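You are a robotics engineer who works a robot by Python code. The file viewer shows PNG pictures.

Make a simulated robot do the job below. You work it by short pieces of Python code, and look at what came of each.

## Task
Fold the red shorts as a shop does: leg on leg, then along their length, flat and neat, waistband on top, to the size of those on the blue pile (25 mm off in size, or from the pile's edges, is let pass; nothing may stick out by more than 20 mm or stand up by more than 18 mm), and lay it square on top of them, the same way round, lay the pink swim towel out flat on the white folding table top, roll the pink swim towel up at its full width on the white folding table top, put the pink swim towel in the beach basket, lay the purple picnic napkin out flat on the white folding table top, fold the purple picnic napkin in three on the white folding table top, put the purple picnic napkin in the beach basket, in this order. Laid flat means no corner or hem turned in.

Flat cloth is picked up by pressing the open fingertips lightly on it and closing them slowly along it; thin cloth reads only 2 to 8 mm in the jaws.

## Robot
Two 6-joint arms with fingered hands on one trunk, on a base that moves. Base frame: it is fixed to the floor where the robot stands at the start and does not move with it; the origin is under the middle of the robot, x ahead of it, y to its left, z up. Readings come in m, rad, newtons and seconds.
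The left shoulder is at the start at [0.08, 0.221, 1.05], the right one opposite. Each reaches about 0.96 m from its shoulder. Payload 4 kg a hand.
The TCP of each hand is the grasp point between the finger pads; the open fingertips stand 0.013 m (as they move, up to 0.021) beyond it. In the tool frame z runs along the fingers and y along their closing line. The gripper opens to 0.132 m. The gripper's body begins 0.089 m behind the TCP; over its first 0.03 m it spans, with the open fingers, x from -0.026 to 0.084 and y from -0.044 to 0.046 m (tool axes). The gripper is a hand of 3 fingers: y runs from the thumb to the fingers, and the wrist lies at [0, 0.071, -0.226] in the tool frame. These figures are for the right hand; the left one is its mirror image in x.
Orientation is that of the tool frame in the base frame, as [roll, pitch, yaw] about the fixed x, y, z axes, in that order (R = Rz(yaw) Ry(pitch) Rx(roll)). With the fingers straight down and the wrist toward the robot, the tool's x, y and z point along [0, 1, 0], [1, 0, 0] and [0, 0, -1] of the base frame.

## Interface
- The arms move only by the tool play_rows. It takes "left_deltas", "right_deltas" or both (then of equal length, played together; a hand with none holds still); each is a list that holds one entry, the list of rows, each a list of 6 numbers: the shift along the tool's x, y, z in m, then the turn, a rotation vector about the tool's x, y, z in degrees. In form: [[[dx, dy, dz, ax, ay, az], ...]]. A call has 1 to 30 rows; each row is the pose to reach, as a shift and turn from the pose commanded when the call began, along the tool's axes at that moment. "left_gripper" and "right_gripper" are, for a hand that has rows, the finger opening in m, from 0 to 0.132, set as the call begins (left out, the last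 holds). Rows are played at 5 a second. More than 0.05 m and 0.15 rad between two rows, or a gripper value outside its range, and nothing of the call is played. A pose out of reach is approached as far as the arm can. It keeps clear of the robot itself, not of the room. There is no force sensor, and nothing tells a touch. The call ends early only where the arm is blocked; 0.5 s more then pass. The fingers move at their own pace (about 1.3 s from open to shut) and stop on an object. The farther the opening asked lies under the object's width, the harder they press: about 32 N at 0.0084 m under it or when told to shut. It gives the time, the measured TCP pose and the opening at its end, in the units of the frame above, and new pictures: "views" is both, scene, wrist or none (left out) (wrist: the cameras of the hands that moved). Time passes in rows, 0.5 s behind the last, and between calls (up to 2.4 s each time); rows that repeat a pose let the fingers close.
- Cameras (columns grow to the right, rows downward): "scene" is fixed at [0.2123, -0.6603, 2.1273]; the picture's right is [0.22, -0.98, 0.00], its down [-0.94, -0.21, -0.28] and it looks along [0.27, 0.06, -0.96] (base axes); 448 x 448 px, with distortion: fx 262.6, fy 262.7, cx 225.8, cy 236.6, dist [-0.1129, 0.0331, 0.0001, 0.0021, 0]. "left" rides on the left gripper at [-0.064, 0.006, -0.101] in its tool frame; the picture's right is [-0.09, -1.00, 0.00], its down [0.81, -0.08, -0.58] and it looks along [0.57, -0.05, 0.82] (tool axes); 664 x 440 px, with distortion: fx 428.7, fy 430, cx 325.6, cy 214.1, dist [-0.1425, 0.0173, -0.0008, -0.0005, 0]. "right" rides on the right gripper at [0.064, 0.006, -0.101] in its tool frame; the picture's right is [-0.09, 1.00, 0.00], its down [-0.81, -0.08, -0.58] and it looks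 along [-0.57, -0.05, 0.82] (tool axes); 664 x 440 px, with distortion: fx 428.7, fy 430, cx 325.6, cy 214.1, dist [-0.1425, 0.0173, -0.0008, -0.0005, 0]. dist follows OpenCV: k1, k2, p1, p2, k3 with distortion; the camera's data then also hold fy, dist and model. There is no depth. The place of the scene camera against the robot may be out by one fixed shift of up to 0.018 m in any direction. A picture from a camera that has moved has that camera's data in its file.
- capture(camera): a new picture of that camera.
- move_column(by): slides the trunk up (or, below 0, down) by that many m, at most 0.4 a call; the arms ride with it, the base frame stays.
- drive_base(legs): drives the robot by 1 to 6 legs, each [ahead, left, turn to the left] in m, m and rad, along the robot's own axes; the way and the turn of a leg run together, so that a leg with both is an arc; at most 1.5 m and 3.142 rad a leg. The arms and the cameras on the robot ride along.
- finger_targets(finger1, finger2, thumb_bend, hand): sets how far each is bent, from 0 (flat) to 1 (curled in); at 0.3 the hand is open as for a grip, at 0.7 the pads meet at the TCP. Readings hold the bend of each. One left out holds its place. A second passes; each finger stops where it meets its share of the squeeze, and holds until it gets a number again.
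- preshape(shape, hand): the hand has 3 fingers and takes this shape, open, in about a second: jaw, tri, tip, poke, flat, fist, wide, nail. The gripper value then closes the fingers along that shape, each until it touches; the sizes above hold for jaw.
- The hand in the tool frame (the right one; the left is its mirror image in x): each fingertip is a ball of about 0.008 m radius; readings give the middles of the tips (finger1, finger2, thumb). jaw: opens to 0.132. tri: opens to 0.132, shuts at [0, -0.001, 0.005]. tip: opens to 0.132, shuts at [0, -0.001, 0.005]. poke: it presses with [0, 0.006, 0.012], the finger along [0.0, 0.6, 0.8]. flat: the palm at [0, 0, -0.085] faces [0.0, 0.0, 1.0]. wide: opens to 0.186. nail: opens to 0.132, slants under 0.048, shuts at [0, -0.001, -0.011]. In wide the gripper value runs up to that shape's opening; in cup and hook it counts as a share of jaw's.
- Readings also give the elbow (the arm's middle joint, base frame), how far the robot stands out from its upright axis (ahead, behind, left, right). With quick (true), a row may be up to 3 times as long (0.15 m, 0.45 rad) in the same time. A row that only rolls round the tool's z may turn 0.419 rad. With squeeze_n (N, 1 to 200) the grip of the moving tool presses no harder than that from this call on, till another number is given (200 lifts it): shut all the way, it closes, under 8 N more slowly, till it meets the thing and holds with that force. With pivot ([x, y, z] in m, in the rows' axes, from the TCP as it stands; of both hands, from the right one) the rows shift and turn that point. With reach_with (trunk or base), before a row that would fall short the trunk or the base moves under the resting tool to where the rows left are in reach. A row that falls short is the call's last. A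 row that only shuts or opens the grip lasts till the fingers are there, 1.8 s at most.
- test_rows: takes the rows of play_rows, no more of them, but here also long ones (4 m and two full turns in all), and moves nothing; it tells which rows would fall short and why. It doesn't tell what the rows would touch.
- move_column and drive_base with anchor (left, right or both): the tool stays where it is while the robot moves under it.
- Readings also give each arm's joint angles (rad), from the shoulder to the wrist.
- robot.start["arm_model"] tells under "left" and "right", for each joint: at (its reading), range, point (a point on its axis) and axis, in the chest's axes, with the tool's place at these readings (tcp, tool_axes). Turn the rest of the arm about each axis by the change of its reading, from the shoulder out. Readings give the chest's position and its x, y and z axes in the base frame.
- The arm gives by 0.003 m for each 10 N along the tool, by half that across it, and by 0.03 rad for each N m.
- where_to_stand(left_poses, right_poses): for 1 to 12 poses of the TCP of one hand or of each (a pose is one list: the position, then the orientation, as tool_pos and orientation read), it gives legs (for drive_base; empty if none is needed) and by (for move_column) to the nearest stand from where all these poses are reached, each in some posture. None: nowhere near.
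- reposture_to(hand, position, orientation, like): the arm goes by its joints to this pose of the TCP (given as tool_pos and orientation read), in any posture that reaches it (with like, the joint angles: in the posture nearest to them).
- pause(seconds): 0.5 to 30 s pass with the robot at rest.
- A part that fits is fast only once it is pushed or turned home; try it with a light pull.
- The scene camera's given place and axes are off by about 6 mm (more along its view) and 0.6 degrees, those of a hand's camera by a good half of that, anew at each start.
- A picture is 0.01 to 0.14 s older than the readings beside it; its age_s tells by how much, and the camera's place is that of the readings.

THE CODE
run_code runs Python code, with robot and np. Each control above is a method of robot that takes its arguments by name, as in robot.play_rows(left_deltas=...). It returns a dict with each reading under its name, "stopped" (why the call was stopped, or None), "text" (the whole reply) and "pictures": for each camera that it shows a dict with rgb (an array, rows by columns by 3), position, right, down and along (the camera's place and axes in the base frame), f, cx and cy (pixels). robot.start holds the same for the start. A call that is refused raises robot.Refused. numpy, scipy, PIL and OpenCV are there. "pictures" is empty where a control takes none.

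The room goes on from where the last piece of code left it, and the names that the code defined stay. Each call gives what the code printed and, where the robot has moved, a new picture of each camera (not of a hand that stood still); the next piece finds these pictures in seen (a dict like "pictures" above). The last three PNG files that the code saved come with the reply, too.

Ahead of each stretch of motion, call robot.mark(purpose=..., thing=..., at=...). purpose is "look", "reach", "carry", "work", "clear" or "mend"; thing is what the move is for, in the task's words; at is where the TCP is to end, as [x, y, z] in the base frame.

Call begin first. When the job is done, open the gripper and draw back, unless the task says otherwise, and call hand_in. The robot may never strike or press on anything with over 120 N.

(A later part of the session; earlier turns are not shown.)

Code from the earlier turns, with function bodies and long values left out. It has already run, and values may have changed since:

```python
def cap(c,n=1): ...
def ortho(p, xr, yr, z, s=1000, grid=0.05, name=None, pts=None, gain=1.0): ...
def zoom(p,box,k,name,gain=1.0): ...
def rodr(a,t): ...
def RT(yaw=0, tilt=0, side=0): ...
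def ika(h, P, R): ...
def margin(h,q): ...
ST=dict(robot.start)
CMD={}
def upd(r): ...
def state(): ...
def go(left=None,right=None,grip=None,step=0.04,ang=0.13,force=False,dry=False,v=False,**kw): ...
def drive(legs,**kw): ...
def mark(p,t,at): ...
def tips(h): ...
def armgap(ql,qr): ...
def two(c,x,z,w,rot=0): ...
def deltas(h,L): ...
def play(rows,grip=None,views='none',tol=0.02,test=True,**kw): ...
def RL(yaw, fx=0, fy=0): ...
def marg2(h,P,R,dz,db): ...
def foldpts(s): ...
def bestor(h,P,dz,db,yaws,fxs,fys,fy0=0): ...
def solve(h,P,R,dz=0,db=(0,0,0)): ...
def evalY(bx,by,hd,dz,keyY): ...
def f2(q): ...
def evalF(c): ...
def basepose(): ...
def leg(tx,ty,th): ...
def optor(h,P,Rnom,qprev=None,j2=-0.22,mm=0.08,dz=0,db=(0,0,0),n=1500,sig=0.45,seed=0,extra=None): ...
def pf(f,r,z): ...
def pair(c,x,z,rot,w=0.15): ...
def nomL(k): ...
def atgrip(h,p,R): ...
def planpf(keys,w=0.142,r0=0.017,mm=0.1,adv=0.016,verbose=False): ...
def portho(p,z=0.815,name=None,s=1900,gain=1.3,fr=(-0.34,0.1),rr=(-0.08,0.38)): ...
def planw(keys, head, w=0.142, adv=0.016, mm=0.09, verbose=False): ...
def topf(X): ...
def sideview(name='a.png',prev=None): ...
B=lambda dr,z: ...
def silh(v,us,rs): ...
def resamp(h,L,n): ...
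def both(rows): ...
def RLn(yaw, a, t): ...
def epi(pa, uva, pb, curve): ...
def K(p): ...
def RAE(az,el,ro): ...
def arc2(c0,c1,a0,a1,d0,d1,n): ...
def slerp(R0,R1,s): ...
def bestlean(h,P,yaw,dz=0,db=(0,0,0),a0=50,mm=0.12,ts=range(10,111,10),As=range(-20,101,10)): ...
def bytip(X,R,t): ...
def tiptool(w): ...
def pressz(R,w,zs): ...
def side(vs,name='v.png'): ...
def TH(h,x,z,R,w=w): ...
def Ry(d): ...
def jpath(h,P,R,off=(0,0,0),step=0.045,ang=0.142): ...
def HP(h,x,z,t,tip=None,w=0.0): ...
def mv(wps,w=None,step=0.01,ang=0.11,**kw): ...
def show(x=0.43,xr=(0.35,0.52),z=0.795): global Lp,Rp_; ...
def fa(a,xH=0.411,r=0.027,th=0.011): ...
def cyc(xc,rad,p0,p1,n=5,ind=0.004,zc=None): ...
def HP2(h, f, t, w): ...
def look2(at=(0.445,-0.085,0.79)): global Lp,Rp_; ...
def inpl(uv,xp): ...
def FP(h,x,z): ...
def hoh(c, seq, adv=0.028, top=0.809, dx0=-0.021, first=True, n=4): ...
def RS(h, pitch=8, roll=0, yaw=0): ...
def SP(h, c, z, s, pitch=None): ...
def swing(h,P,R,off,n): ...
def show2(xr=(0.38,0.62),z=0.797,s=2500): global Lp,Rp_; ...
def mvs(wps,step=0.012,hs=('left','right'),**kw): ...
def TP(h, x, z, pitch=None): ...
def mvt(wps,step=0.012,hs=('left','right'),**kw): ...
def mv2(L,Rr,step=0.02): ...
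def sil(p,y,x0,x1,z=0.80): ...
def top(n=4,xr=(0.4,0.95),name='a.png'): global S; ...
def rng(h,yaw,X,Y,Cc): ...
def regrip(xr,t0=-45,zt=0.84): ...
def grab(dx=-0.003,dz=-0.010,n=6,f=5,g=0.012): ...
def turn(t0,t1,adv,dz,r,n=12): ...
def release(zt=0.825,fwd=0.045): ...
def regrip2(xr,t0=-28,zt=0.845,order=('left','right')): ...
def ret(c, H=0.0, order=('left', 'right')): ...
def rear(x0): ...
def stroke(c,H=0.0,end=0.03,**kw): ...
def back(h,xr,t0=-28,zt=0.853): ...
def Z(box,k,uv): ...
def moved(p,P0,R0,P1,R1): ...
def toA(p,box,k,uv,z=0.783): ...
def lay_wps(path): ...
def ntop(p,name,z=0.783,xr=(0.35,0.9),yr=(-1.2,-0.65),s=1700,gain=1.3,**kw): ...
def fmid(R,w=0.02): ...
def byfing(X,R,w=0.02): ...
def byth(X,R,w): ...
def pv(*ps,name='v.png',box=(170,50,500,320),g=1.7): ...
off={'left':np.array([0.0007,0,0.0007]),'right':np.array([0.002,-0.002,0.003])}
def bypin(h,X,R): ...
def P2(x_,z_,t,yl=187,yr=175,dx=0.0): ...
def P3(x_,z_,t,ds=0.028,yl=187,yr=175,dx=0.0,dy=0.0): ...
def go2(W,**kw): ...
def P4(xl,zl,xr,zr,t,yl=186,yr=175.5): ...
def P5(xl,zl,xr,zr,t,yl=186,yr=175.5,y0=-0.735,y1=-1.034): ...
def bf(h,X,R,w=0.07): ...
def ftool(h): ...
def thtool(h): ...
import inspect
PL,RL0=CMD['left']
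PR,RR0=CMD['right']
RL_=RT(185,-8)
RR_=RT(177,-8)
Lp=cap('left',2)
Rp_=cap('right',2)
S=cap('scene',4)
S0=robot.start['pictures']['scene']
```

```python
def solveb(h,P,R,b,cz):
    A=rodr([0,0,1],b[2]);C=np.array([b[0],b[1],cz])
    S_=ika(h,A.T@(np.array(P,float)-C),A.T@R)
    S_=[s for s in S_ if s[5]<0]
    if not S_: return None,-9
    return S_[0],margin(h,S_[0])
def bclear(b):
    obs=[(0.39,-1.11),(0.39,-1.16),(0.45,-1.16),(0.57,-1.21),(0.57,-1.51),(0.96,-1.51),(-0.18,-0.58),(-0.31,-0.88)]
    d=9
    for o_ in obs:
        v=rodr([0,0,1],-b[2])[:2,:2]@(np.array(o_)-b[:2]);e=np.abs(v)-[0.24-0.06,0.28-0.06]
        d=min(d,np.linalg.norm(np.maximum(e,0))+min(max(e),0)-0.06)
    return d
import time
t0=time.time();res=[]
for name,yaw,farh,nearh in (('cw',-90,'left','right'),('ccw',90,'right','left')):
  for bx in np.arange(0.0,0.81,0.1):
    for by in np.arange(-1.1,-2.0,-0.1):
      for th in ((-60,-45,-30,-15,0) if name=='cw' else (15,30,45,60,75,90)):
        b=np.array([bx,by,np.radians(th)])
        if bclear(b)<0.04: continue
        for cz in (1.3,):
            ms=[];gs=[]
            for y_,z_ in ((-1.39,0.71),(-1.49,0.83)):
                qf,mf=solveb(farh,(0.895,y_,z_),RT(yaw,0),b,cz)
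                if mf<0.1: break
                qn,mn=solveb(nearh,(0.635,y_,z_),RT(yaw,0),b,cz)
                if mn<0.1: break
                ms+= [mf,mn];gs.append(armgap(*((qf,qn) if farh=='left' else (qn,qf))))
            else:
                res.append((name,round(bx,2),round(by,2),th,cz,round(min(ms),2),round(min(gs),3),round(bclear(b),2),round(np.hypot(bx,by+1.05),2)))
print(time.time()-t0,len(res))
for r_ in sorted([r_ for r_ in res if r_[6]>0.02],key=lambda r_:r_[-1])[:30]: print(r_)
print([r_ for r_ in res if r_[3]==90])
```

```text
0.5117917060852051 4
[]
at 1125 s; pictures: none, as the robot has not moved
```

```python
print(res)
for yaw in (90,-90):
  for by in (-1.80,-1.87):
    for cz in (1.15,1.25,1.35):
      for t_ in (0,15):
        b=np.array([0.765,by,np.pi/2])
        out=[solveb('right',(0.895,y_,z_),RT(yaw+(4 if yaw<0 else 0)*-1,t_),b,cz) for y_,z_ in ((-1.39,0.71),(-1.49,0.83))]
        print(yaw,by,cz,t_,[(None if q is None else q.round(2).tolist(),round(m,2)) for q,m in out])
```

```text
[('cw', np.float64(0.2), np.float64(-1.6), 0, 1.3, np.float64(0.2), np.float64(-0.041), np.float64(0.13), np.float64(0.59)), ('cw', np.float64(0.2), np.float64(-1.7), 0, 1.3, np.float64(0.24), np.float64(-0.084), np.float64(0.13), np.float64(0.68)), ('cw', np.float64(0.3), np.float64(-1.8), 0, 1.3, np.float64(0.18), np.float64(-0.103), np.float64(0.05), np.float64(0.81)), ('cw', np.float64(0.4), np.float64(-1.8), -15, 1.3, np.float64(0.13), np.float64(-0.081), np.float64(0.04), np.float64(0.85))]
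90 -1.8 1.15 0 [([-0.22, 0.18, 0.0, 1.96, 0.44, -2.8, 0.58], np.float64(-0.79)), ([-0.29, 0.18, 0.0, 2.41, 2.17, -2.91, 2.41], np.float64(-0.91))]
90 -1.8 1.15 15 [([-0.26, 0.05, 0.0, 2.16, 0.23, -2.62, 0.43], np.float64(-0.62)), ([-0.35, 0.1, 0.0, 2.59, 1.31, -2.98, 1.63], np.float64(-0.98))]
90 -1.8 1.25 0 [([-0.22, 0.1, 0.0, 1.76, 0.25, -2.53, 0.37], np.float64(-0.52)), ([-0.29, -0.03, 0.0, 2.28, 0.74, -2.86, 0.94], np.float64(-0.86))]
90 -1.8 1.25 15 [([-0.26, -0.05, 0.0, 1.96, 0.15, -2.33, 0.34], np.float64(-0.32)), ([-0.35, -0.16, 0.0, 2.45, 0.35, -2.68, 0.64], np.float64(-0.67))]
90 -1.8 1.35 0 [([-0.22, 0.09, 0.0, 1.48, 0.18, -2.25, 0.28], np.float64(-0.24)), ([-0.29, -0.15, 0.0, 2.08, 0.36, -2.59, 0.53], np.float64(-0.58))]
90 -1.8 1.35 15 [([-0.26, -0.07, 0.0, 1.69, 0.12, -2.04, 0.29], np.float64(-0.03)), ([-0.35, -0.3, 0.0, 2.24, 0.21, -2.35, 0.47], np.float64(-0.34))]
90 -1.87 1.15 0 [([-0.19, 0.35, 0.0, 1.72, 0.32, -2.74, 0.44], np.float64(-0.73)), ([-0.24, 0.32, 0.0, 2.2, 1.93, -2.98, 2.12], np.float64(-0.97))]
90 -1.87 1.15 15 [([-0.21, 0.21, 0.0, 1.95, 0.18, -2.58, 0.35], np.float64(-0.58)), ([-0.28, 0.23, 0.0, 2.39, 0.89, -2.99, 1.13], np.float64(-0.98))]
90 -1.87 1.25 0 [([-0.19, 0.28, 0.0, 1.52, 0.2, -2.48, 0.3], np.float64(-0.47)), ([-0.24, 0.14, 0.0, 2.08, 0.59, -2.86, 0.75], np.float64(-0.85))]
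90 -1.87 1.25 15 [([-0.21, 0.13, 0.0, 1.75, 0.13, -2.31, 0.28], np.float64(-0.3)), ([-0.28, 0.01, 0.0, 2.27, 0.28, -2.69, 0.51], np.float64(-0.69))]
90 -1.87 1.35 0 [([-0.19, 0.29, 0.0, 1.21, 0.15, -2.19, 0.23], np.float64(-0.18)), ([-0.24, 0.03, 0.0, 1.89, 0.3, -2.59, 0.44], np.float64(-0.59))]
90 -1.87 1.35 15 [([-0.21, 0.11, 0.0, 1.48, 0.1, -2.02, 0.24], np.float64(-0.01)), ([-0.28, -0.11, 0.0, 2.08, 0.18, -2.38, 0.38], np.float64(-0.38))]
-90 -1.8 1.15 0 [([-0.35, -0.16, 0.0, 2.35, -0.26, -1.53, -2.8], np.float64(0.2)), ([-0.53, -0.1, 0.0, 2.77, -0.41, -2.03, -2.85], np.float64(-0.21))]
-90 -1.8 1.15 15 [([-0.27, 0.0, 0.0, 2.21, -0.15, -1.8, -2.86], np.float64(0.14)), ([-0.39, 0.06, 0.0, 2.64, -0.25, -2.29, -2.89], np.float64(-0.28))]
-90 -1.8 1.25 0 [([-0.35, -0.26, 0.0, 2.12, -0.28, -1.22, -2.71], np.float64(0.29)), ([-0.53, -0.4, 0.0, 2.6, -0.37, -1.59, -2.67], np.float64(-0.03))]
-90 -1.8 1.25 15 [([-0.27, -0.1, 0.0, 2.01, -0.14, -1.49, -2.82], np.float64(0.19)), ([-0.39, -0.21, 0.0, 2.5, -0.2, -1.88, -2.78], np.float64(0.07))]
-90 -1.8 1.35 0 [([-0.35, -0.27, 0.0, 1.84, -0.33, -0.94, -2.61], np.float64(0.39)), ([-0.53, -0.52, 0.0, 2.36, -0.39, -1.26, -2.53], np.float64(0.21))]
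-90 -1.8 1.35 15 [([-0.27, -0.12, 0.0, 1.74, -0.15, -1.2, -2.77], np.float64(0.23)), ([-0.39, -0.35, 0.0, 2.28, -0.19, -1.54, -2.72], np.float64(0.28))]
-90 -1.87 1.15 0 [([-0.28, 0.01, 0.0, 2.17, -0.22, -1.51, -2.86], np.float64(0.15)), ([-0.39, 0.05, 0.0, 2.6, -0.31, -1.98, -2.91], np.float64(-0.03))]
-90 -1.87 1.15 15 [([-0.23, 0.17, 0.0, 2.01, -0.13, -1.75, -2.89], np.float64(0.11)), ([-0.3, 0.19, 0.0, 2.45, -0.19, -2.22, -2.92], np.float64(-0.21))]
-90 -1.87 1.25 0 [([-0.28, -0.08, 0.0, 1.96, -0.24, -1.22, -2.79], np.float64(0.22)), ([-0.39, -0.21, 0.0, 2.45, -0.29, -1.6, -2.79], np.float64(0.11))]
-90 -1.87 1.25 15 [([-0.23, 0.08, 0.0, 1.81, -0.12, -1.47, -2.86], np.float64(0.14)), ([-0.3, -0.04, 0.0, 2.33, -0.16, -1.87, -2.85], np.float64(0.13))]
-90 -1.87 1.35 0 [([-0.28, -0.09, 0.0, 1.68, -0.28, -0.93, -2.7], np.float64(0.3)), ([-0.39, -0.33, 0.0, 2.24, -0.3, -1.27, -2.69], np.float64(0.31))]
-90 -1.87 1.35 15 [([-0.23, 0.06, 0.0, 1.54, -0.13, -1.18, -2.82], np.float64(0.18)), ([-0.3, -0.16, 0.0, 2.13, -0.15, -1.55, -2.8], np.float64(0.2))]
at 1125 s; pictures: none, as the robot has not moved
```

```python
t0=time.time();res=[]
for name,yaw,farh,nearh in (('cw',90,'left','right'),('ccw',-90,'right','left')):
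  for bx in np.arange(0.0,0.81,0.05):
    for by in np.arange(-1.1,-2.0,-0.05):
      for th in ((-60,-45,-30,-15,0) if name=='cw' else (15,30,45,60,75,90)):
        b=np.array([bx,by,np.radians(th)])
        if bclear(b)<0.04: continue
        for cz in (1.25,1.35):
            ms=[];gs=[]
            for y_,z_ in ((-1.39,0.71),(-1.49,0.83)):
                qf,mf=solveb(farh,(0.895,y_,z_),RT(yaw,0),b,cz)
                if mf<0.12: break
                qn,mn=solveb(nearh,(0.635,y_,z_),RT(yaw,0),b,cz)
                if mn<0.12: break
                ms+= [mf,mn];gs.append(armgap(*((qf,qn) if farh=='left' else (qn,qf))))
            else:
                res.append((name,float(round(bx,2)),float(round(by,2)),th,cz,float(round(min(ms),2)),float(round(min(gs),3)),float(round(bclear(b),2)),float(round(np.hypot(bx,by+1.05),2))))
print(time.time()-t0,len(res))
for nm in ('cw','ccw'):
    for r_ in sorted([r_ for r_ in res if r_[6]>0.015 and r_[0]==nm],key=lambda r_:r_[-1])[:14]: print(r_)
print('edge pinch')
for bx in (0.10,0.05,0.0):
  for cz in (1.2,1.3,1.4,1.5):
    for t_ in (-30,-45):
        b=np.array([bx,-0.97,0])
        out=[solveb(h,(0.372,y_,0.79),RT(180,t_),b,cz) for h,y_ in (('left',-0.76),('right',-1.02))]
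        print(bx,cz,t_,[(None if q is None else q.round(2).tolist(),float(round(m,2))) for q,m in out])
```

```text
6.254361629486084 173
('ccw', 0.2, -1.7, 60, 1.25, 0.12, 0.021, 0.11, 0.68)
('ccw', 0.25, -1.7, 45, 1.35, 0.14, 0.021, 0.12, 0.7)
('ccw', 0.15, -1.75, 60, 1.25, 0.27, 0.019, 0.18, 0.72)
('ccw', 0.3, -1.7, 60, 1.35, 0.18, 0.019, 0.06, 0.72)
('ccw', 0.2, -1.75, 60, 1.25, 0.17, 0.034, 0.15, 0.73)
('ccw', 0.25, -1.75, 45, 1.35, 0.2, 0.037, 0.16, 0.74)
('ccw', 0.25, -1.75, 60, 1.35, 0.3, 0.024, 0.13, 0.74)
('ccw', 0.25, -1.75, 75, 1.25, 0.21, 0.021, 0.08, 0.74)
('ccw', 0.3, -1.75, 45, 1.35, 0.16, 0.052, 0.12, 0.76)
('ccw', 0.3, -1.75, 60, 1.35, 0.24, 0.038, 0.1, 0.76)
('ccw', 0.3, -1.75, 75, 1.25, 0.15, 0.031, 0.06, 0.76)
('ccw', 0.2, -1.8, 60, 1.25, 0.23, 0.044, 0.2, 0.78)
('ccw', 0.35, -1.75, 45, 1.35, 0.13, 0.067, 0.09, 0.78)
('ccw', 0.35, -1.75, 60, 1.35, 0.21, 0.053, 0.08, 0.78)
edge pinch
0.1 1.2 -30 [([-0.5, -1.11, 0.0, 2.66, -0.94, -0.59, -2.11], -0.1), ([-1.45, -0.54, 0.0, 2.5, -1.2, -1.59, -1.98], 0.06)]
0.1 1.2 -45 [([-2.46, -1.09, 0.0, 2.51, -1.26, -2.42, -1.24], -0.59), ([-1.65, -0.57, 0.0, 2.37, -1.5, -1.67, -1.79], 0.19)]
0.1 1.3 -30 [([-0.5, -1.02, 0.0, 2.36, -1.27, -0.49, -1.72], 0.13), ([-1.45, -0.58, 0.0, 2.23, -1.21, -1.48, -1.68], 0.34)]
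0.1 1.3 -45 [([-2.46, -0.98, 0.0, 2.2, -1.06, -2.34, -0.96], -0.59), ([-1.65, -0.57, 0.0, 2.08, -1.48, -1.65, -1.5], 0.21)]
0.1 1.4 -30 [([-0.5, -0.9, 0.0, 2.03, -1.68, -0.47, -1.27], 0.25), ([-1.45, -0.53, 0.0, 1.91, -1.25, -1.39, -1.42], 0.42)]
0.1 1.4 -45 [([-2.46, -0.83, 0.0, 1.84, -0.91, -2.22, -0.73], -0.59), ([-1.65, -0.49, 0.0, 1.73, -1.46, -1.62, -1.23], 0.21)]
0.1 1.5 -30 [([-0.5, -0.74, 0.0, 1.64, -2.07, -0.53, -0.83], 0.42), ([-1.45, -0.42, 0.0, 1.53, -1.31, -1.31, -1.16], 0.42)]
0.1 1.5 -45 [([-2.46, -0.64, 0.0, 1.41, -0.79, -2.06, -0.52], -0.59), ([-1.65, -0.34, 0.0, 1.29, -1.45, -1.59, -0.94], 0.21)]
0.05 1.2 -30 [([-0.16, -0.91, 0.0, 2.64, -0.3, -0.53, -2.83], -0.07), ([-1.17, -0.49, 0.0, 2.48, -1.08, -1.37, -2.1], 0.09)]
0.05 1.2 -45 [([-0.31, -1.03, 0.0, 2.51, -1.57, -0.31, -1.55], 0.06), ([-1.36, -0.56, 0.0, 2.37, -1.44, -1.39, -1.82], 0.2)]
0.05 1.3 -30 [([-0.16, -0.88, 0.0, 2.34, -0.57, -0.28, -2.54], 0.23), ([-1.17, -0.54, 0.0, 2.21, -1.16, -1.24, -1.81], 0.36)]
0.05 1.3 -45 [([-0.31, -0.93, 0.0, 2.19, -2.17, -0.38, -0.91], 0.22), ([-1.36, -0.56, 0.0, 2.07, -1.49, -1.36, -1.53], 0.49)]
0.05 1.4 -30 [([-0.16, -0.78, 0.0, 2.01, -1.55, -0.15, -1.53], 0.37), ([-1.17, -0.5, 0.0, 1.89, -1.27, -1.14, -1.53], 0.65)]
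0.05 1.4 -45 [([-0.31, -0.79, 0.0, 1.84, -2.49, -0.53, -0.55], 0.36), ([-1.36, -0.48, 0.0, 1.73, -1.55, -1.35, -1.25], 0.5)]
0.05 1.5 -30 [([-0.16, -0.64, 0.0, 1.62, -2.57, -0.28, -0.5], 0.29), ([-1.17, -0.39, 0.0, 1.51, -1.4, -1.08, -1.23], 0.69)]
0.05 1.5 -45 [([-0.31, -0.61, 0.0, 1.41, -2.67, -0.74, -0.33], 0.19), ([-1.36, -0.33, 0.0, 1.28, -1.62, -1.35, -0.95], 0.5)]
0.0 1.2 -30 [([-0.09, -0.72, 0.0, 2.58, -0.15, -0.65, -2.99], -0.02), ([-0.95, -0.42, 0.0, 2.43, -0.95, -1.22, -2.24], 0.13)]
0.0 1.2 -45 [([-0.13, -0.85, 0.0, 2.48, -0.77, -0.19, -2.37], 0.09), ([-1.1, -0.51, 0.0, 2.34, -1.35, -1.15, -1.89], 0.23)]
0.0 1.3 -30 [([-0.09, -0.73, 0.0, 2.29, -0.26, -0.35, -2.87], 0.13), ([-0.95, -0.47, 0.0, 2.17, -1.08, -1.05, -1.94], 0.4)]
0.0 1.3 -45 [([-0.13, -0.8, 0.0, 2.17, -2.3, -0.18, -0.83], 0.35), ([-1.1, -0.51, 0.0, 2.05, -1.49, -1.1, -1.57], 0.52)]
0.0 1.4 -30 [([-0.09, -0.66, 0.0, 1.97, -0.8, -0.12, -2.31], 0.49), ([-0.95, -0.44, 0.0, 1.86, -1.25, -0.94, -1.63], 0.71)]
0.0 1.4 -45 [([-0.13, -0.69, 0.0, 1.81, -2.78, -0.38, -0.33], 0.08), ([-1.1, -0.44, 0.0, 1.7, -1.63, -1.1, -1.26], 0.71)]
0.0 1.5 -30 [([-0.09, -0.53, 0.0, 1.59, -2.66, -0.19, -0.44], 0.2), ([-0.95, -0.33, 0.0, 1.47, -1.47, -0.88, -1.28], 0.82)]
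0.0 1.5 -45 [([-0.13, -0.52, 0.0, 1.38, -2.92, -0.63, -0.17], -0.05), ([-1.1, -0.29, 0.0, 1.26, -1.77, -1.14, -0.94], 0.76)]
at 1125 s; pictures: none, as the robot has not moved
```

```python
Lp_hi=Lp
mark('work','purple picnic napkin',[0.525,-0.728,0.80])
RL_=RT(184,-6)
go(left=[(np.array([0.526,-0.730,0.826]),RL_)],step=0.015)
print(tips('left'));state()
Lp=cap('left',2)
A_=zoom(Lp_hi,(190,0,350,130),5,'a.png',1.6)
B_=zoom(Lp,(150,30,330,180),5,'b.png',1.6)
print(Lp_hi['position'],Lp['position'])
```

```text
[[ 0.5032 -0.7171  0.8192]
 [ 0.5049 -0.7422  0.8189]
 [ 0.5518 -0.7264  0.8257]]
left [ 0.5268 -0.7281  0.8267] err [0.0008 0.0019 0.0007] rot err 0.5 w 0.0326 q [-0.12 -0.31  0.    1.74 -0.23 -0.65 -2.83]
right [ 0.5263 -1.0375  0.8497] err [ 0.0013 -0.0005 -0.0003] rot err 0.2 w 0.0322 q [-0.45 -0.28  0.    1.77 -0.52 -0.79 -2.4 ]
base [0.1037, -0.9331, -0.0] chest [0.1015, -0.9281, 1.4976] t 1126.3
[ 0.4969 -0.6785  0.9517] [ 0.506  -0.6677  0.9285]
at 1126 s; pictures: scene, left, a.png, b.png
```

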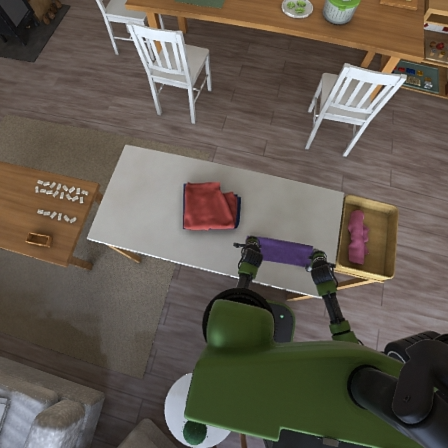

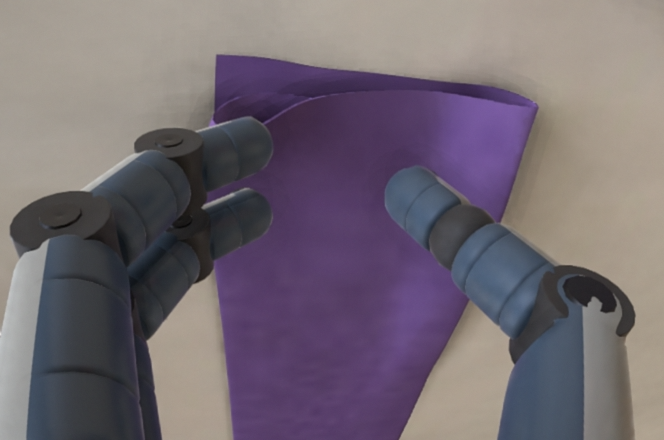

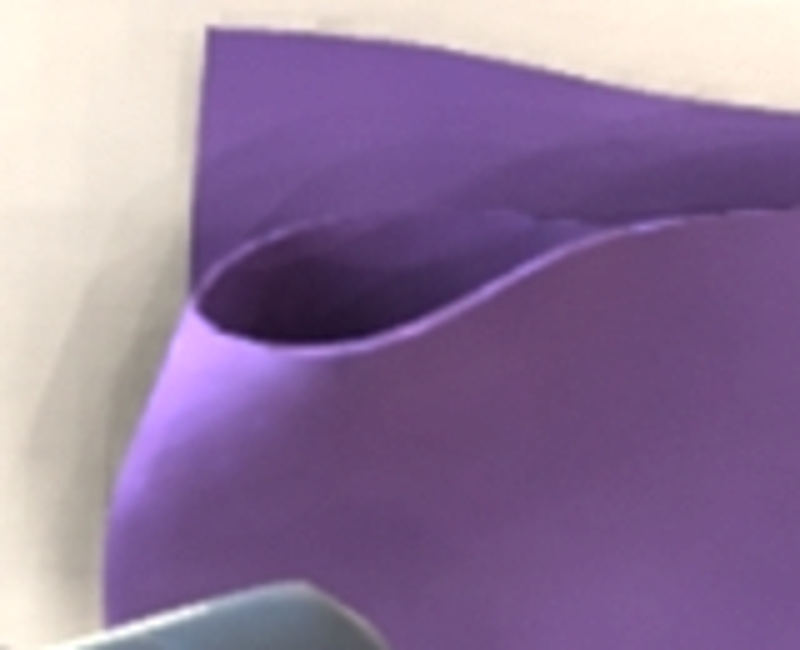

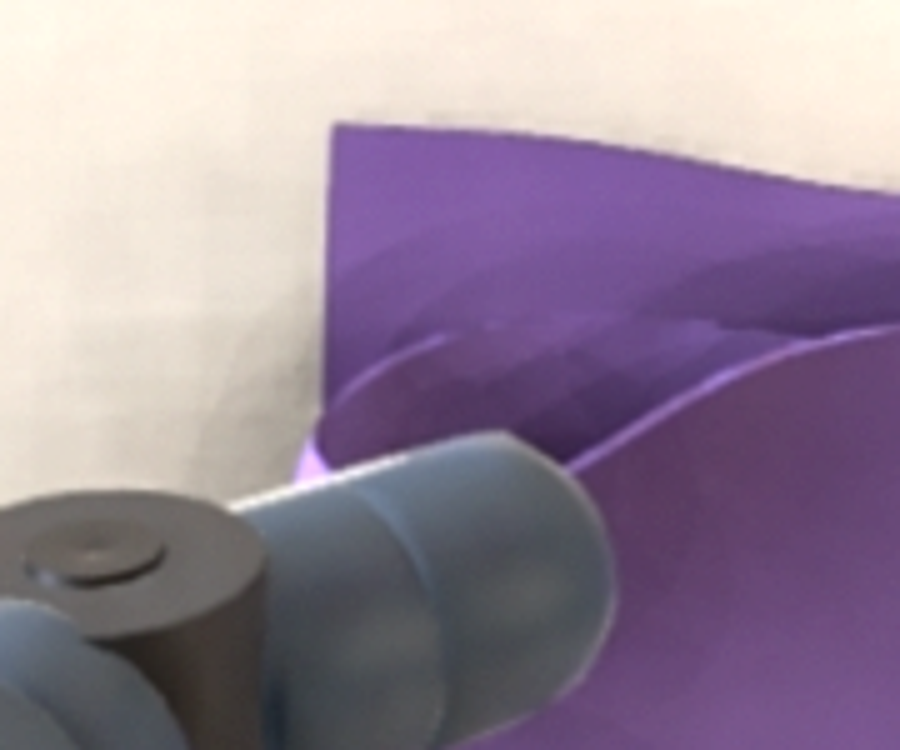

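```python
go(left=[(np.array([0.526,-0.738,0.818]),RL_),(np.array([0.525,-0.737,0.8035]),RL_),(np.array([0.525,-0.733,0.801]),RL_),(np.array([0.525,-0.730,0.801]),RL_)],step=0.008)
print(tips('left'));state()
Lp=cap('left',1)
zoom(Lp,(100,20,560,340),2.2,'b.png',1.6)
mark('clear','purple picnic napkin',[0.51,-0.75,0.83])
go(left=[(np.array([0.524,-0.732,0.815]),RL_),(np.array([0.51,-0.750,0.835]),RT(184,0))],step=0.014)
Lp=cap('left',2)
a=ntop(Lp,'a.png',xr=(0.46,0.68),yr=(-1.0,-0.65),s=3000,grid=0.02,z=0.787)
```

```text
[[ 0.5014 -0.7176  0.7947]
 [ 0.5031 -0.7427  0.7944]
 [ 0.55   -0.7269  0.8012]]
left [ 0.525  -0.7286  0.8022] err [0.     0.0014 0.0012] rot err 0.5 w 0.0326 q [-0.12 -0.3   0.    1.66 -0.26 -0.58 -2.79]
right [ 0.5262 -1.0375  0.8497] err [ 0.0012 -0.0005 -0.0003] rot err 0.2 w 0.0322 q [-0.45 -0.28  0.    1.77 -0.52 -0.79 -2.4 ]
base [0.1037, -0.9331, -0.0] chest [0.1013, -0.9281, 1.4976] t 1127.9
at 1130 s; pictures: scene, left, b.png, a.png
```

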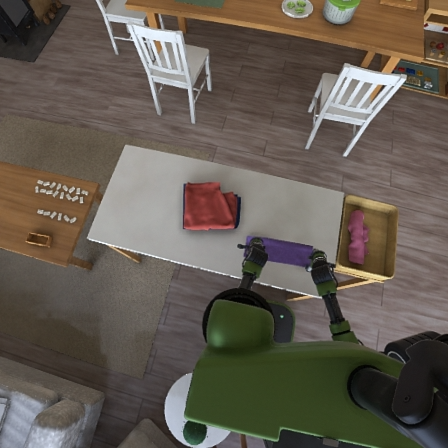

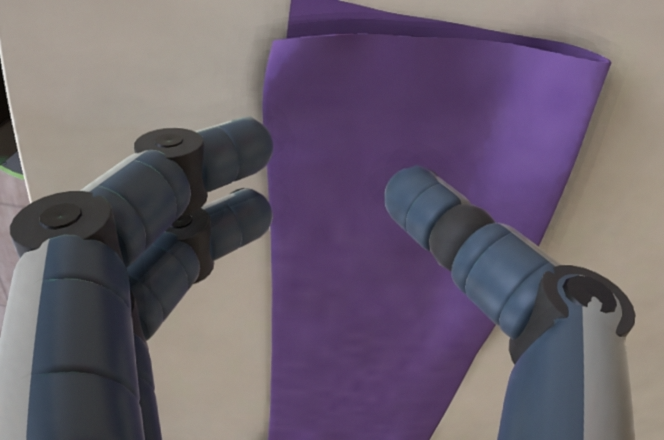

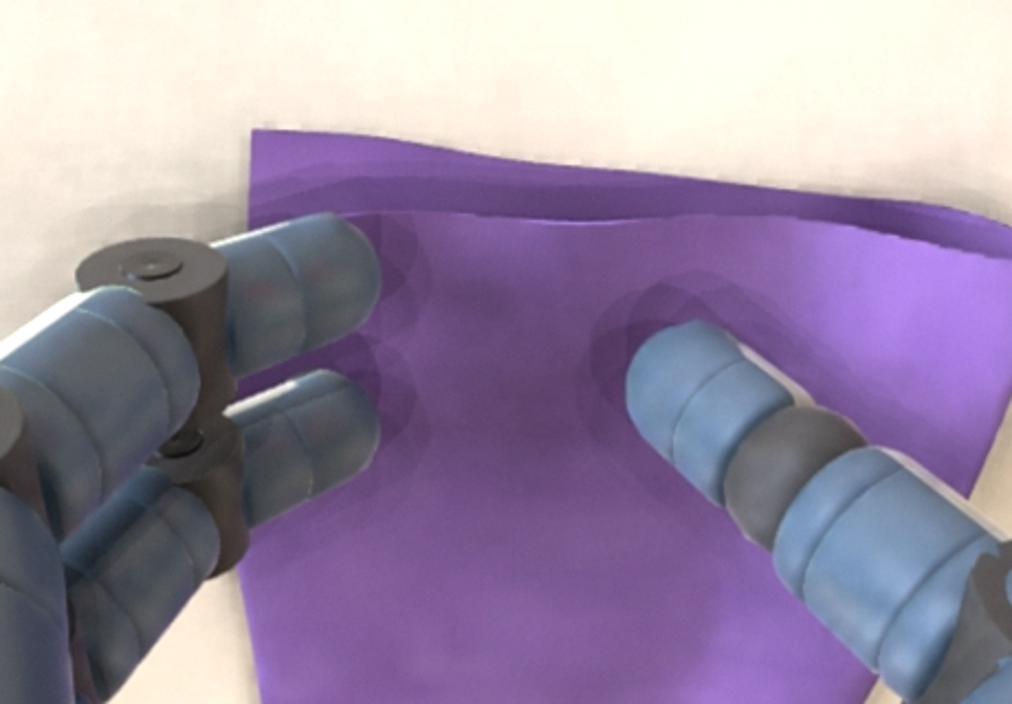

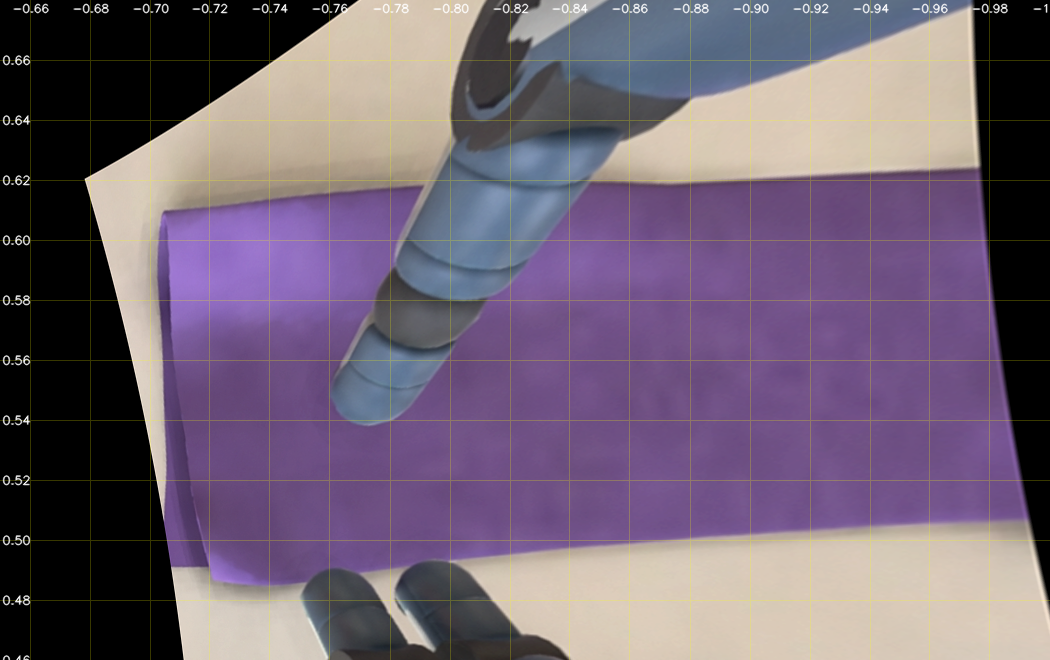

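```python
print(solve('left',*CMD['left'],0,(-0.065,-0.008,0)),solve('right',*CMD['right'],0,(-0.065,-0.008,0)))
for t_ in (0,-20,-35,-45):
    b=np.array([0.036,-0.936,0])
    out=[solveb(h,(0.372,y_,0.79),RT(180,t_),b,1.498) for h,y_ in (('left',-0.805),('right',-1.07))]
    print(t_,[(q.round(2).tolist(),float(round(m,2))) for q,m in out],round(armgap(out[0][0],out[1][0]),3))
print(ST.keys())
print({k:ST[k] for k in ST if 'stand' in k or 'out' in k})
```

```text
(array([-0.1211, -0.1331,  0.    ,  1.6529, -0.1662, -0.8349, -2.8855]), np.float64(0.11642614005870522)) (array([-0.3833, -0.1182,  0.    ,  1.6441, -0.4576, -0.7889, -2.5022]), np.float64(0.4997810108051688))
0 [([-0.45, -0.41, 0.0, 1.74, -0.43, -0.73, -2.46], 0.54), ([-0.43, -0.42, 0.0, 1.74, -0.42, -0.72, -2.48], 0.52)] 0.156
-20 [([-0.66, -0.52, 0.0, 1.68, -1.24, -0.6, -1.6], 0.63), ([-0.64, -0.53, 0.0, 1.68, -1.24, -0.58, -1.6], 0.63)] 0.157
-35 [([-0.9, -0.52, 0.0, 1.53, -1.71, -0.87, -1.05], 0.63), ([-0.87, -0.53, 0.0, 1.53, -1.73, -0.85, -1.03], 0.62)] 0.158
-45 [([-1.07, -0.49, 0.0, 1.38, -1.83, -1.13, -0.85], 0.67), ([-1.05, -0.49, 0.0, 1.38, -1.85, -1.12, -0.84], 0.66)] 0.158
dict_keys(['stopped', 'text', 'time_s', 'left_tool_pos', 'left_orientation', 'left_gripper_width', 'left_shape', 'left_bend', 'left_fingertips', 'left_joint angles', 'left_elbow', 'right_tool_pos', 'right_orientation', 'right_gripper_width', 'right_shape', 'right_bend', 'right_fingertips', 'right_joint angles', 'right_elbow', 'trunk travel left (down, up)', 'robot x, y, heading', 'stands out', 'chest position', 'chest axes', 'pictures', 'arm_model', "left joints allow a turn about the tool's z of", "right joints allow a turn about the tool's z of", 'right hand out of reach, approached as far as the arm can', 'taken'])
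{'stands out': [0.485, 0.29, 0.308, 0.314], "left joints allow a turn about the tool's z of": [0.0, -2.094], "right joints allow a turn about the tool's z of": [1.92, -0.349], 'right hand out of reach, approached as far as the arm can': "row 11 (row 11: the arm would meet the robot's body; short by 0.013 m and 0.035 rad)"}
at 1130 s; pictures: none, as the robot has not moved
```

```python
mark('reach','purple picnic napkin',[0.51,-0.75,0.835])
r=drive([[-0.065,-0.008,0]],anchor='both');print(r['stopped'])
state()
Lp=cap('left',2); Rp_=cap('right',2)
a=ntop(Lp,'a.png',xr=(0.36,0.68),yr=(-1.12,-0.65),s=2200,grid=0.02,z=0.787)
b=ntop(Rp_,'b.png',xr=(0.36,0.68),yr=(-1.2,-0.7),s=2200,grid=0.02,z=0.787)
print(tips('left'),tips('right'))
```

```text
None
left [ 0.5111 -0.7503  0.8353] err [0. 0. 0.] rot err 0.0 w 0.0326 q [-0.12 -0.13  0.    1.64 -0.17 -0.83 -2.89]
right [ 0.5272 -1.0373  0.8488] err [0. 0. 0.] rot err 0.0 w 0.0322 q [-0.39 -0.12  0.    1.63 -0.47 -0.78 -2.48]
base [0.0365, -0.9434, 0.003] chest [0.0375, -0.9379, 1.4996] t 1132.0
[[ 0.4869 -0.7392  0.8303]
 [ 0.4884 -0.7643  0.8301]
 [ 0.5358 -0.7488  0.8316]] [[ 0.5032 -1.0481  0.8409]
 [ 0.5047 -1.0244  0.8403]
 [ 0.5519 -1.0386  0.8477]]
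at 1132 s; pictures: scene, a.png, b.png
```

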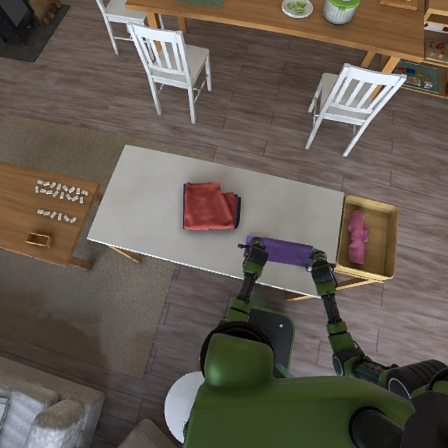

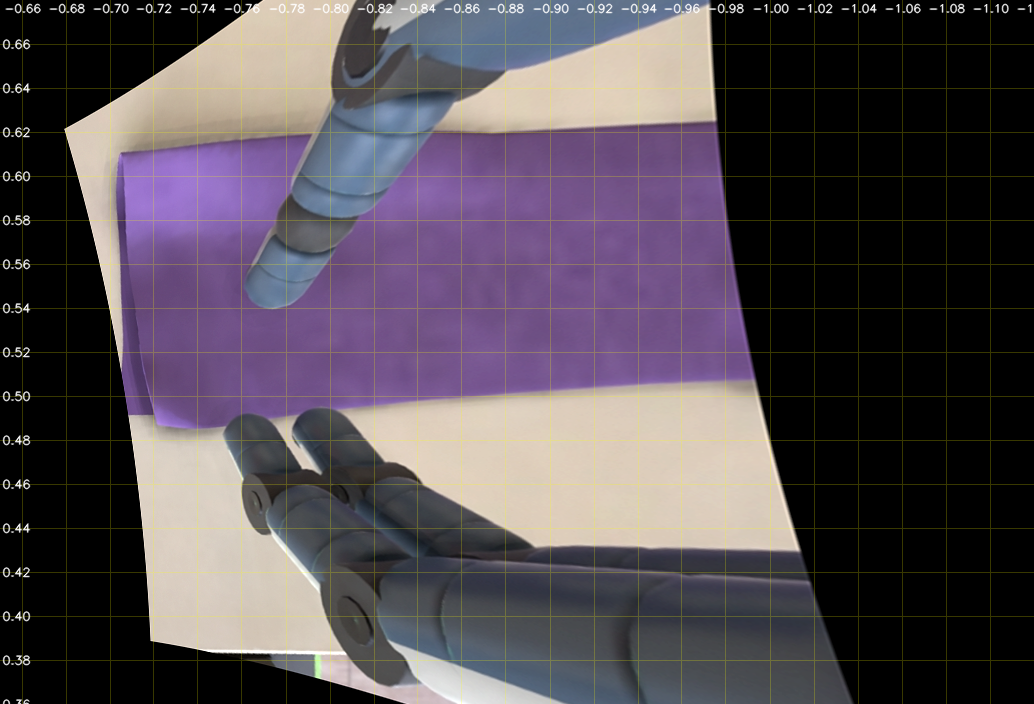

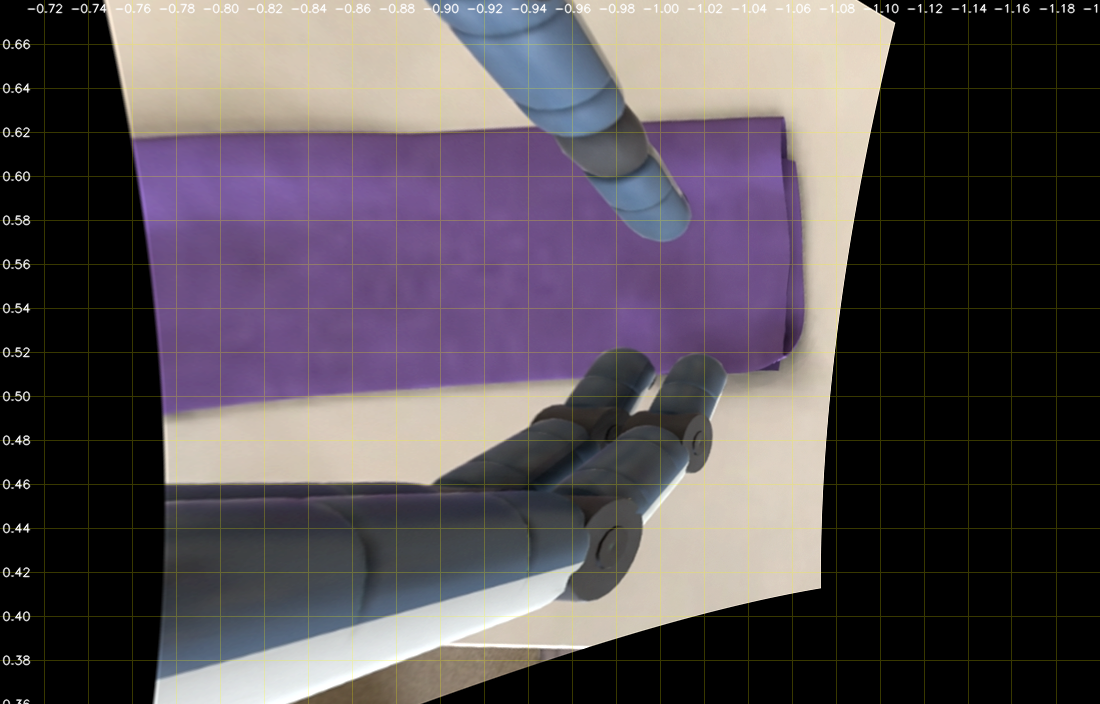

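```python
def bth(h,X,R): return np.array(X,float)-R@thtool(h)-off[h]
off['left']=np.array([0.001,0.0015,0.0015]);off['right']=np.array([0.0015,0.0,0.0])
RL_=RT(184,4);RR_=RT(180,4)
mark('reach','purple picnic napkin',[0.498,-0.752,0.797])
go(left=[(bth('left',(0.522,-0.752,0.806),RL_),RL_),(bth('left',(0.522,-0.752,0.7925),RL_),RL_)],
   right=[(bth('right',(0.543,-1.012,0.806),RR_),RR_),(bth('right',(0.543,-1.012,0.7925),RR_),RR_)],step=[0.02,0.007])
print(tips('left'),tips('right'));state()
Lp=cap('left',1); Rp_=cap('right',1)
pv(Lp,Rp_,box=(150,30,520,330))
```

```text
[[ 0.4714 -0.7416  0.7931]
 [ 0.4729 -0.7667  0.793 ]
 [ 0.5203 -0.7512  0.7912]] [[ 0.4915 -1.0225  0.7984]
 [ 0.4918 -0.9987  0.7977]
 [ 0.5401 -1.0106  0.7952]]
left [ 0.4959 -0.7527  0.7966] err [-0.0007  0.0023  0.0002] rot err 0.3 w 0.0327 q [-0.13 -0.12  0.    1.52 -0.17 -0.79 -2.87]
right [ 0.5161 -1.0105  0.8013] err [-0.0015  0.0015  0.0026] rot err 0.4 w 0.0322 q [-0.41  0.01  0.    1.4  -0.32 -0.84 -2.58]
base [0.0365, -0.9434, 0.003] chest [0.0378, -0.9379, 1.4996] t 1134.3
at 1134 s; pictures: scene, right, left, v.png
```

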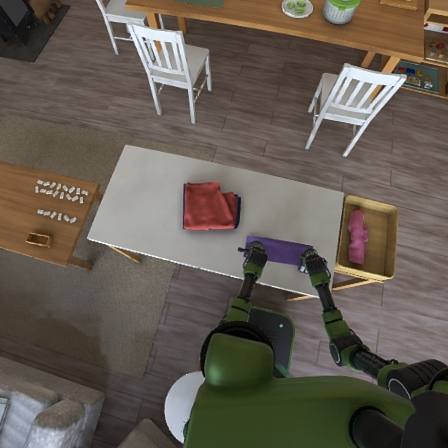

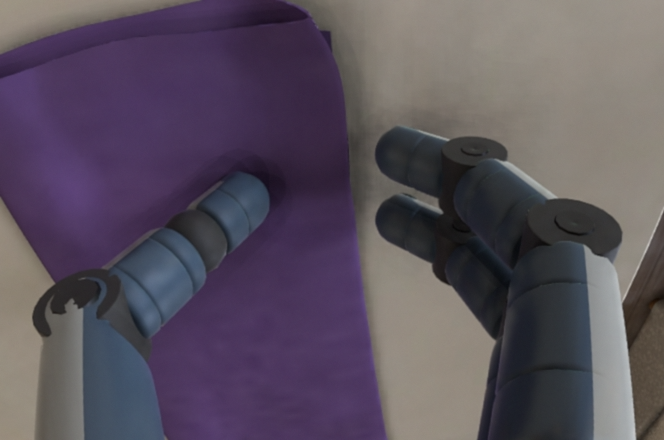

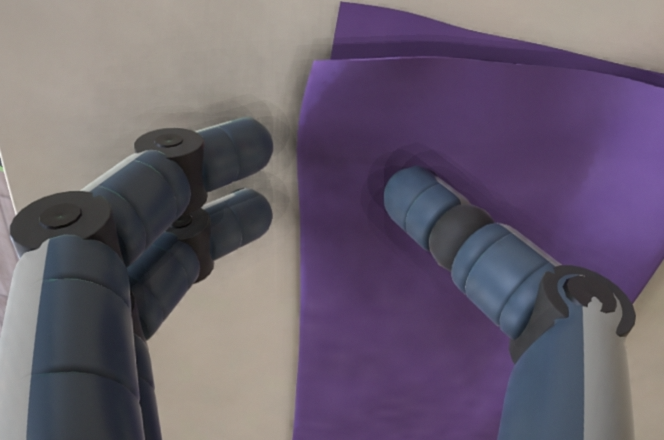

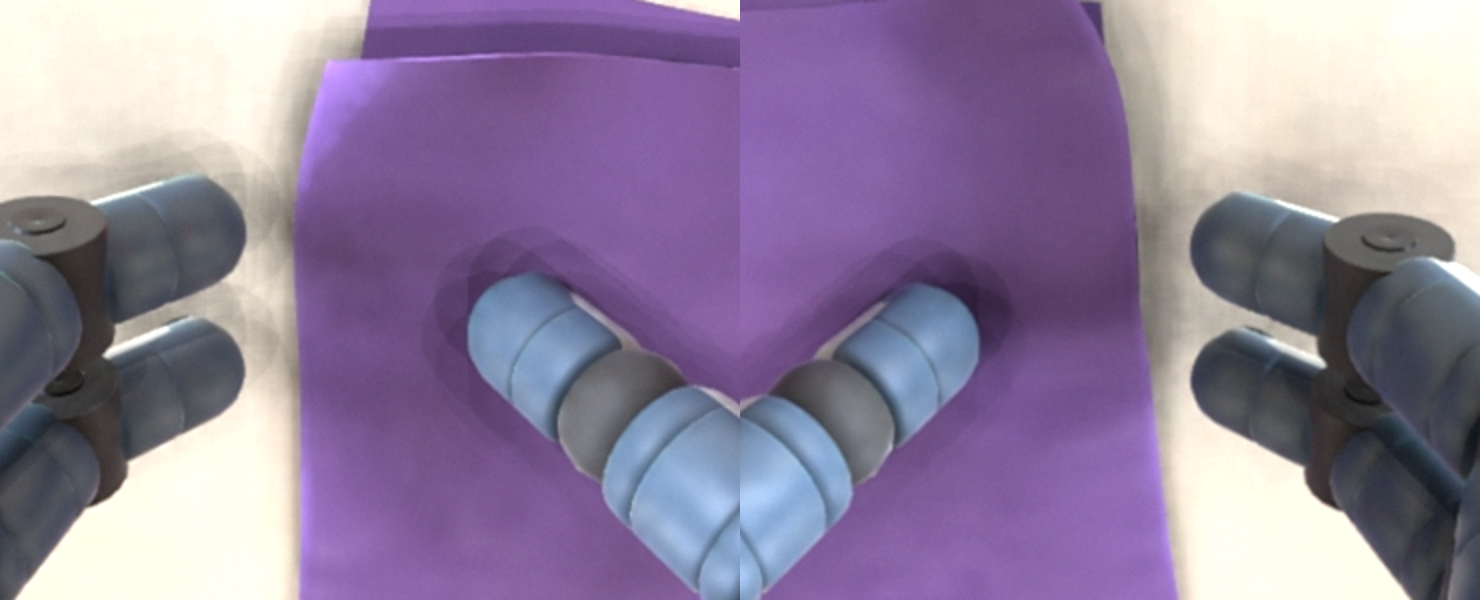

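```python
mark('carry','purple picnic napkin',[0.36,-0.807,0.797])
off['left']=np.array([-0.0007,0.002,0.0]);off['right']=np.array([-0.001,0.001,0.0])
go(left=[(bth('left',(0.519,-0.7515,0.7895),RL_),RL_),(bth('left',(0.485,-0.766,0.7895),RL_),RL_)],
   right=[(bth('right',(0.538,-1.012,0.7925),RR_),RR_),(bth('right',(0.499,-1.0275,0.7925),RR_),RR_)],step=0.009)
print(tips('left'),tips('right'));state()
Lp=cap('left',1); Rp_=cap('right',1)
pv(Lp,Rp_,box=(150,0,520,330))
```

```text
[[ 0.4375 -0.7575  0.7939]
 [ 0.4391 -0.7826  0.7937]
 [ 0.4865 -0.7669  0.7923]] [[ 0.4494 -1.04    0.7966]
 [ 0.4497 -1.0162  0.7959]
 [ 0.498  -1.0281  0.7934]]
left [ 0.462  -0.7685  0.7975] err [0.0007 0.001  0.0026] rot err 0.5 w 0.0316 q [-0.19 -0.2   0.    1.6  -0.22 -0.79 -2.78]
right [ 0.474  -1.028   0.7995] err [-0.0021  0.0005  0.0008] rot err 0.4 w 0.0322 q [-0.41 -0.11  0.    1.52 -0.32 -0.85 -2.58]
base [0.0365, -0.9434, 0.003] chest [0.037, -0.9396, 1.4986] t 1136.0
at 1136 s; pictures: scene, right, left, v.png
```

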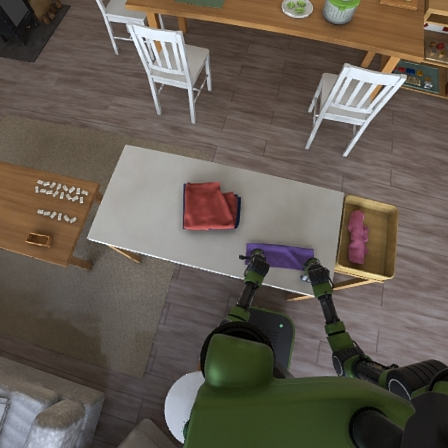

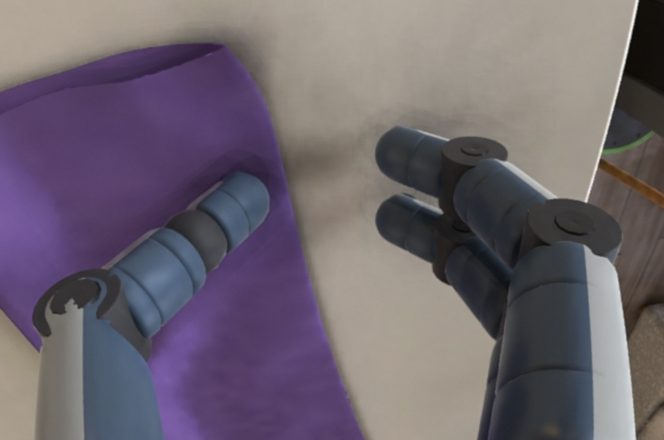

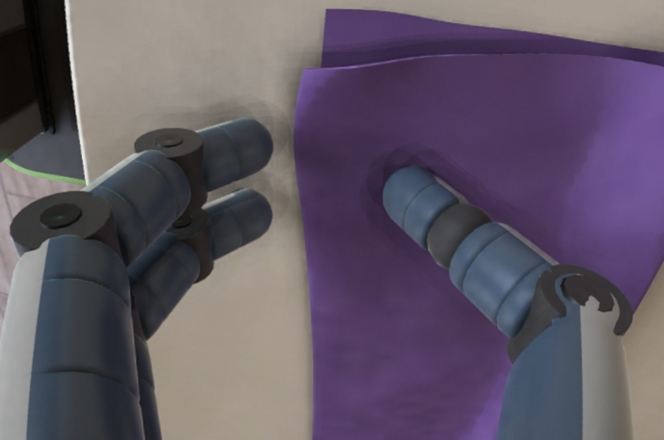

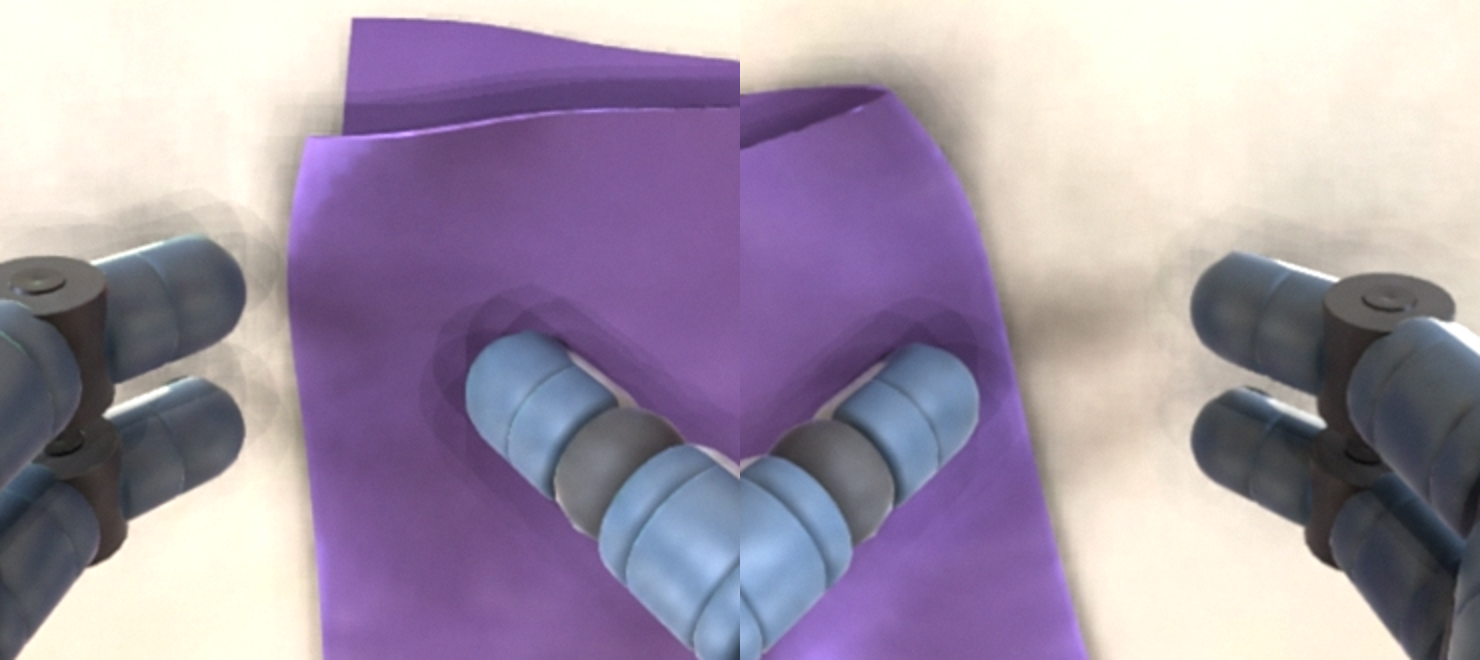

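```python
Lp=cap('left',2); Rp_=cap('right',2)
a=ntop(Lp,'a.png',xr=(0.36,0.68),yr=(-1.12,-0.65),s=2400,grid=0.02,z=0.787)
b=ntop(Rp_,'b.png',xr=(0.36,0.68),yr=(-1.15,-0.8),s=2800,grid=0.02,z=0.787)
S=cap('scene',4)
o=ortho(S,(0.3,0.75),(-1.2,-0.62),0.787,1800,0.05,'c.png')
```

```text
at 1136 s; pictures: a.png, b.png, c.png
```

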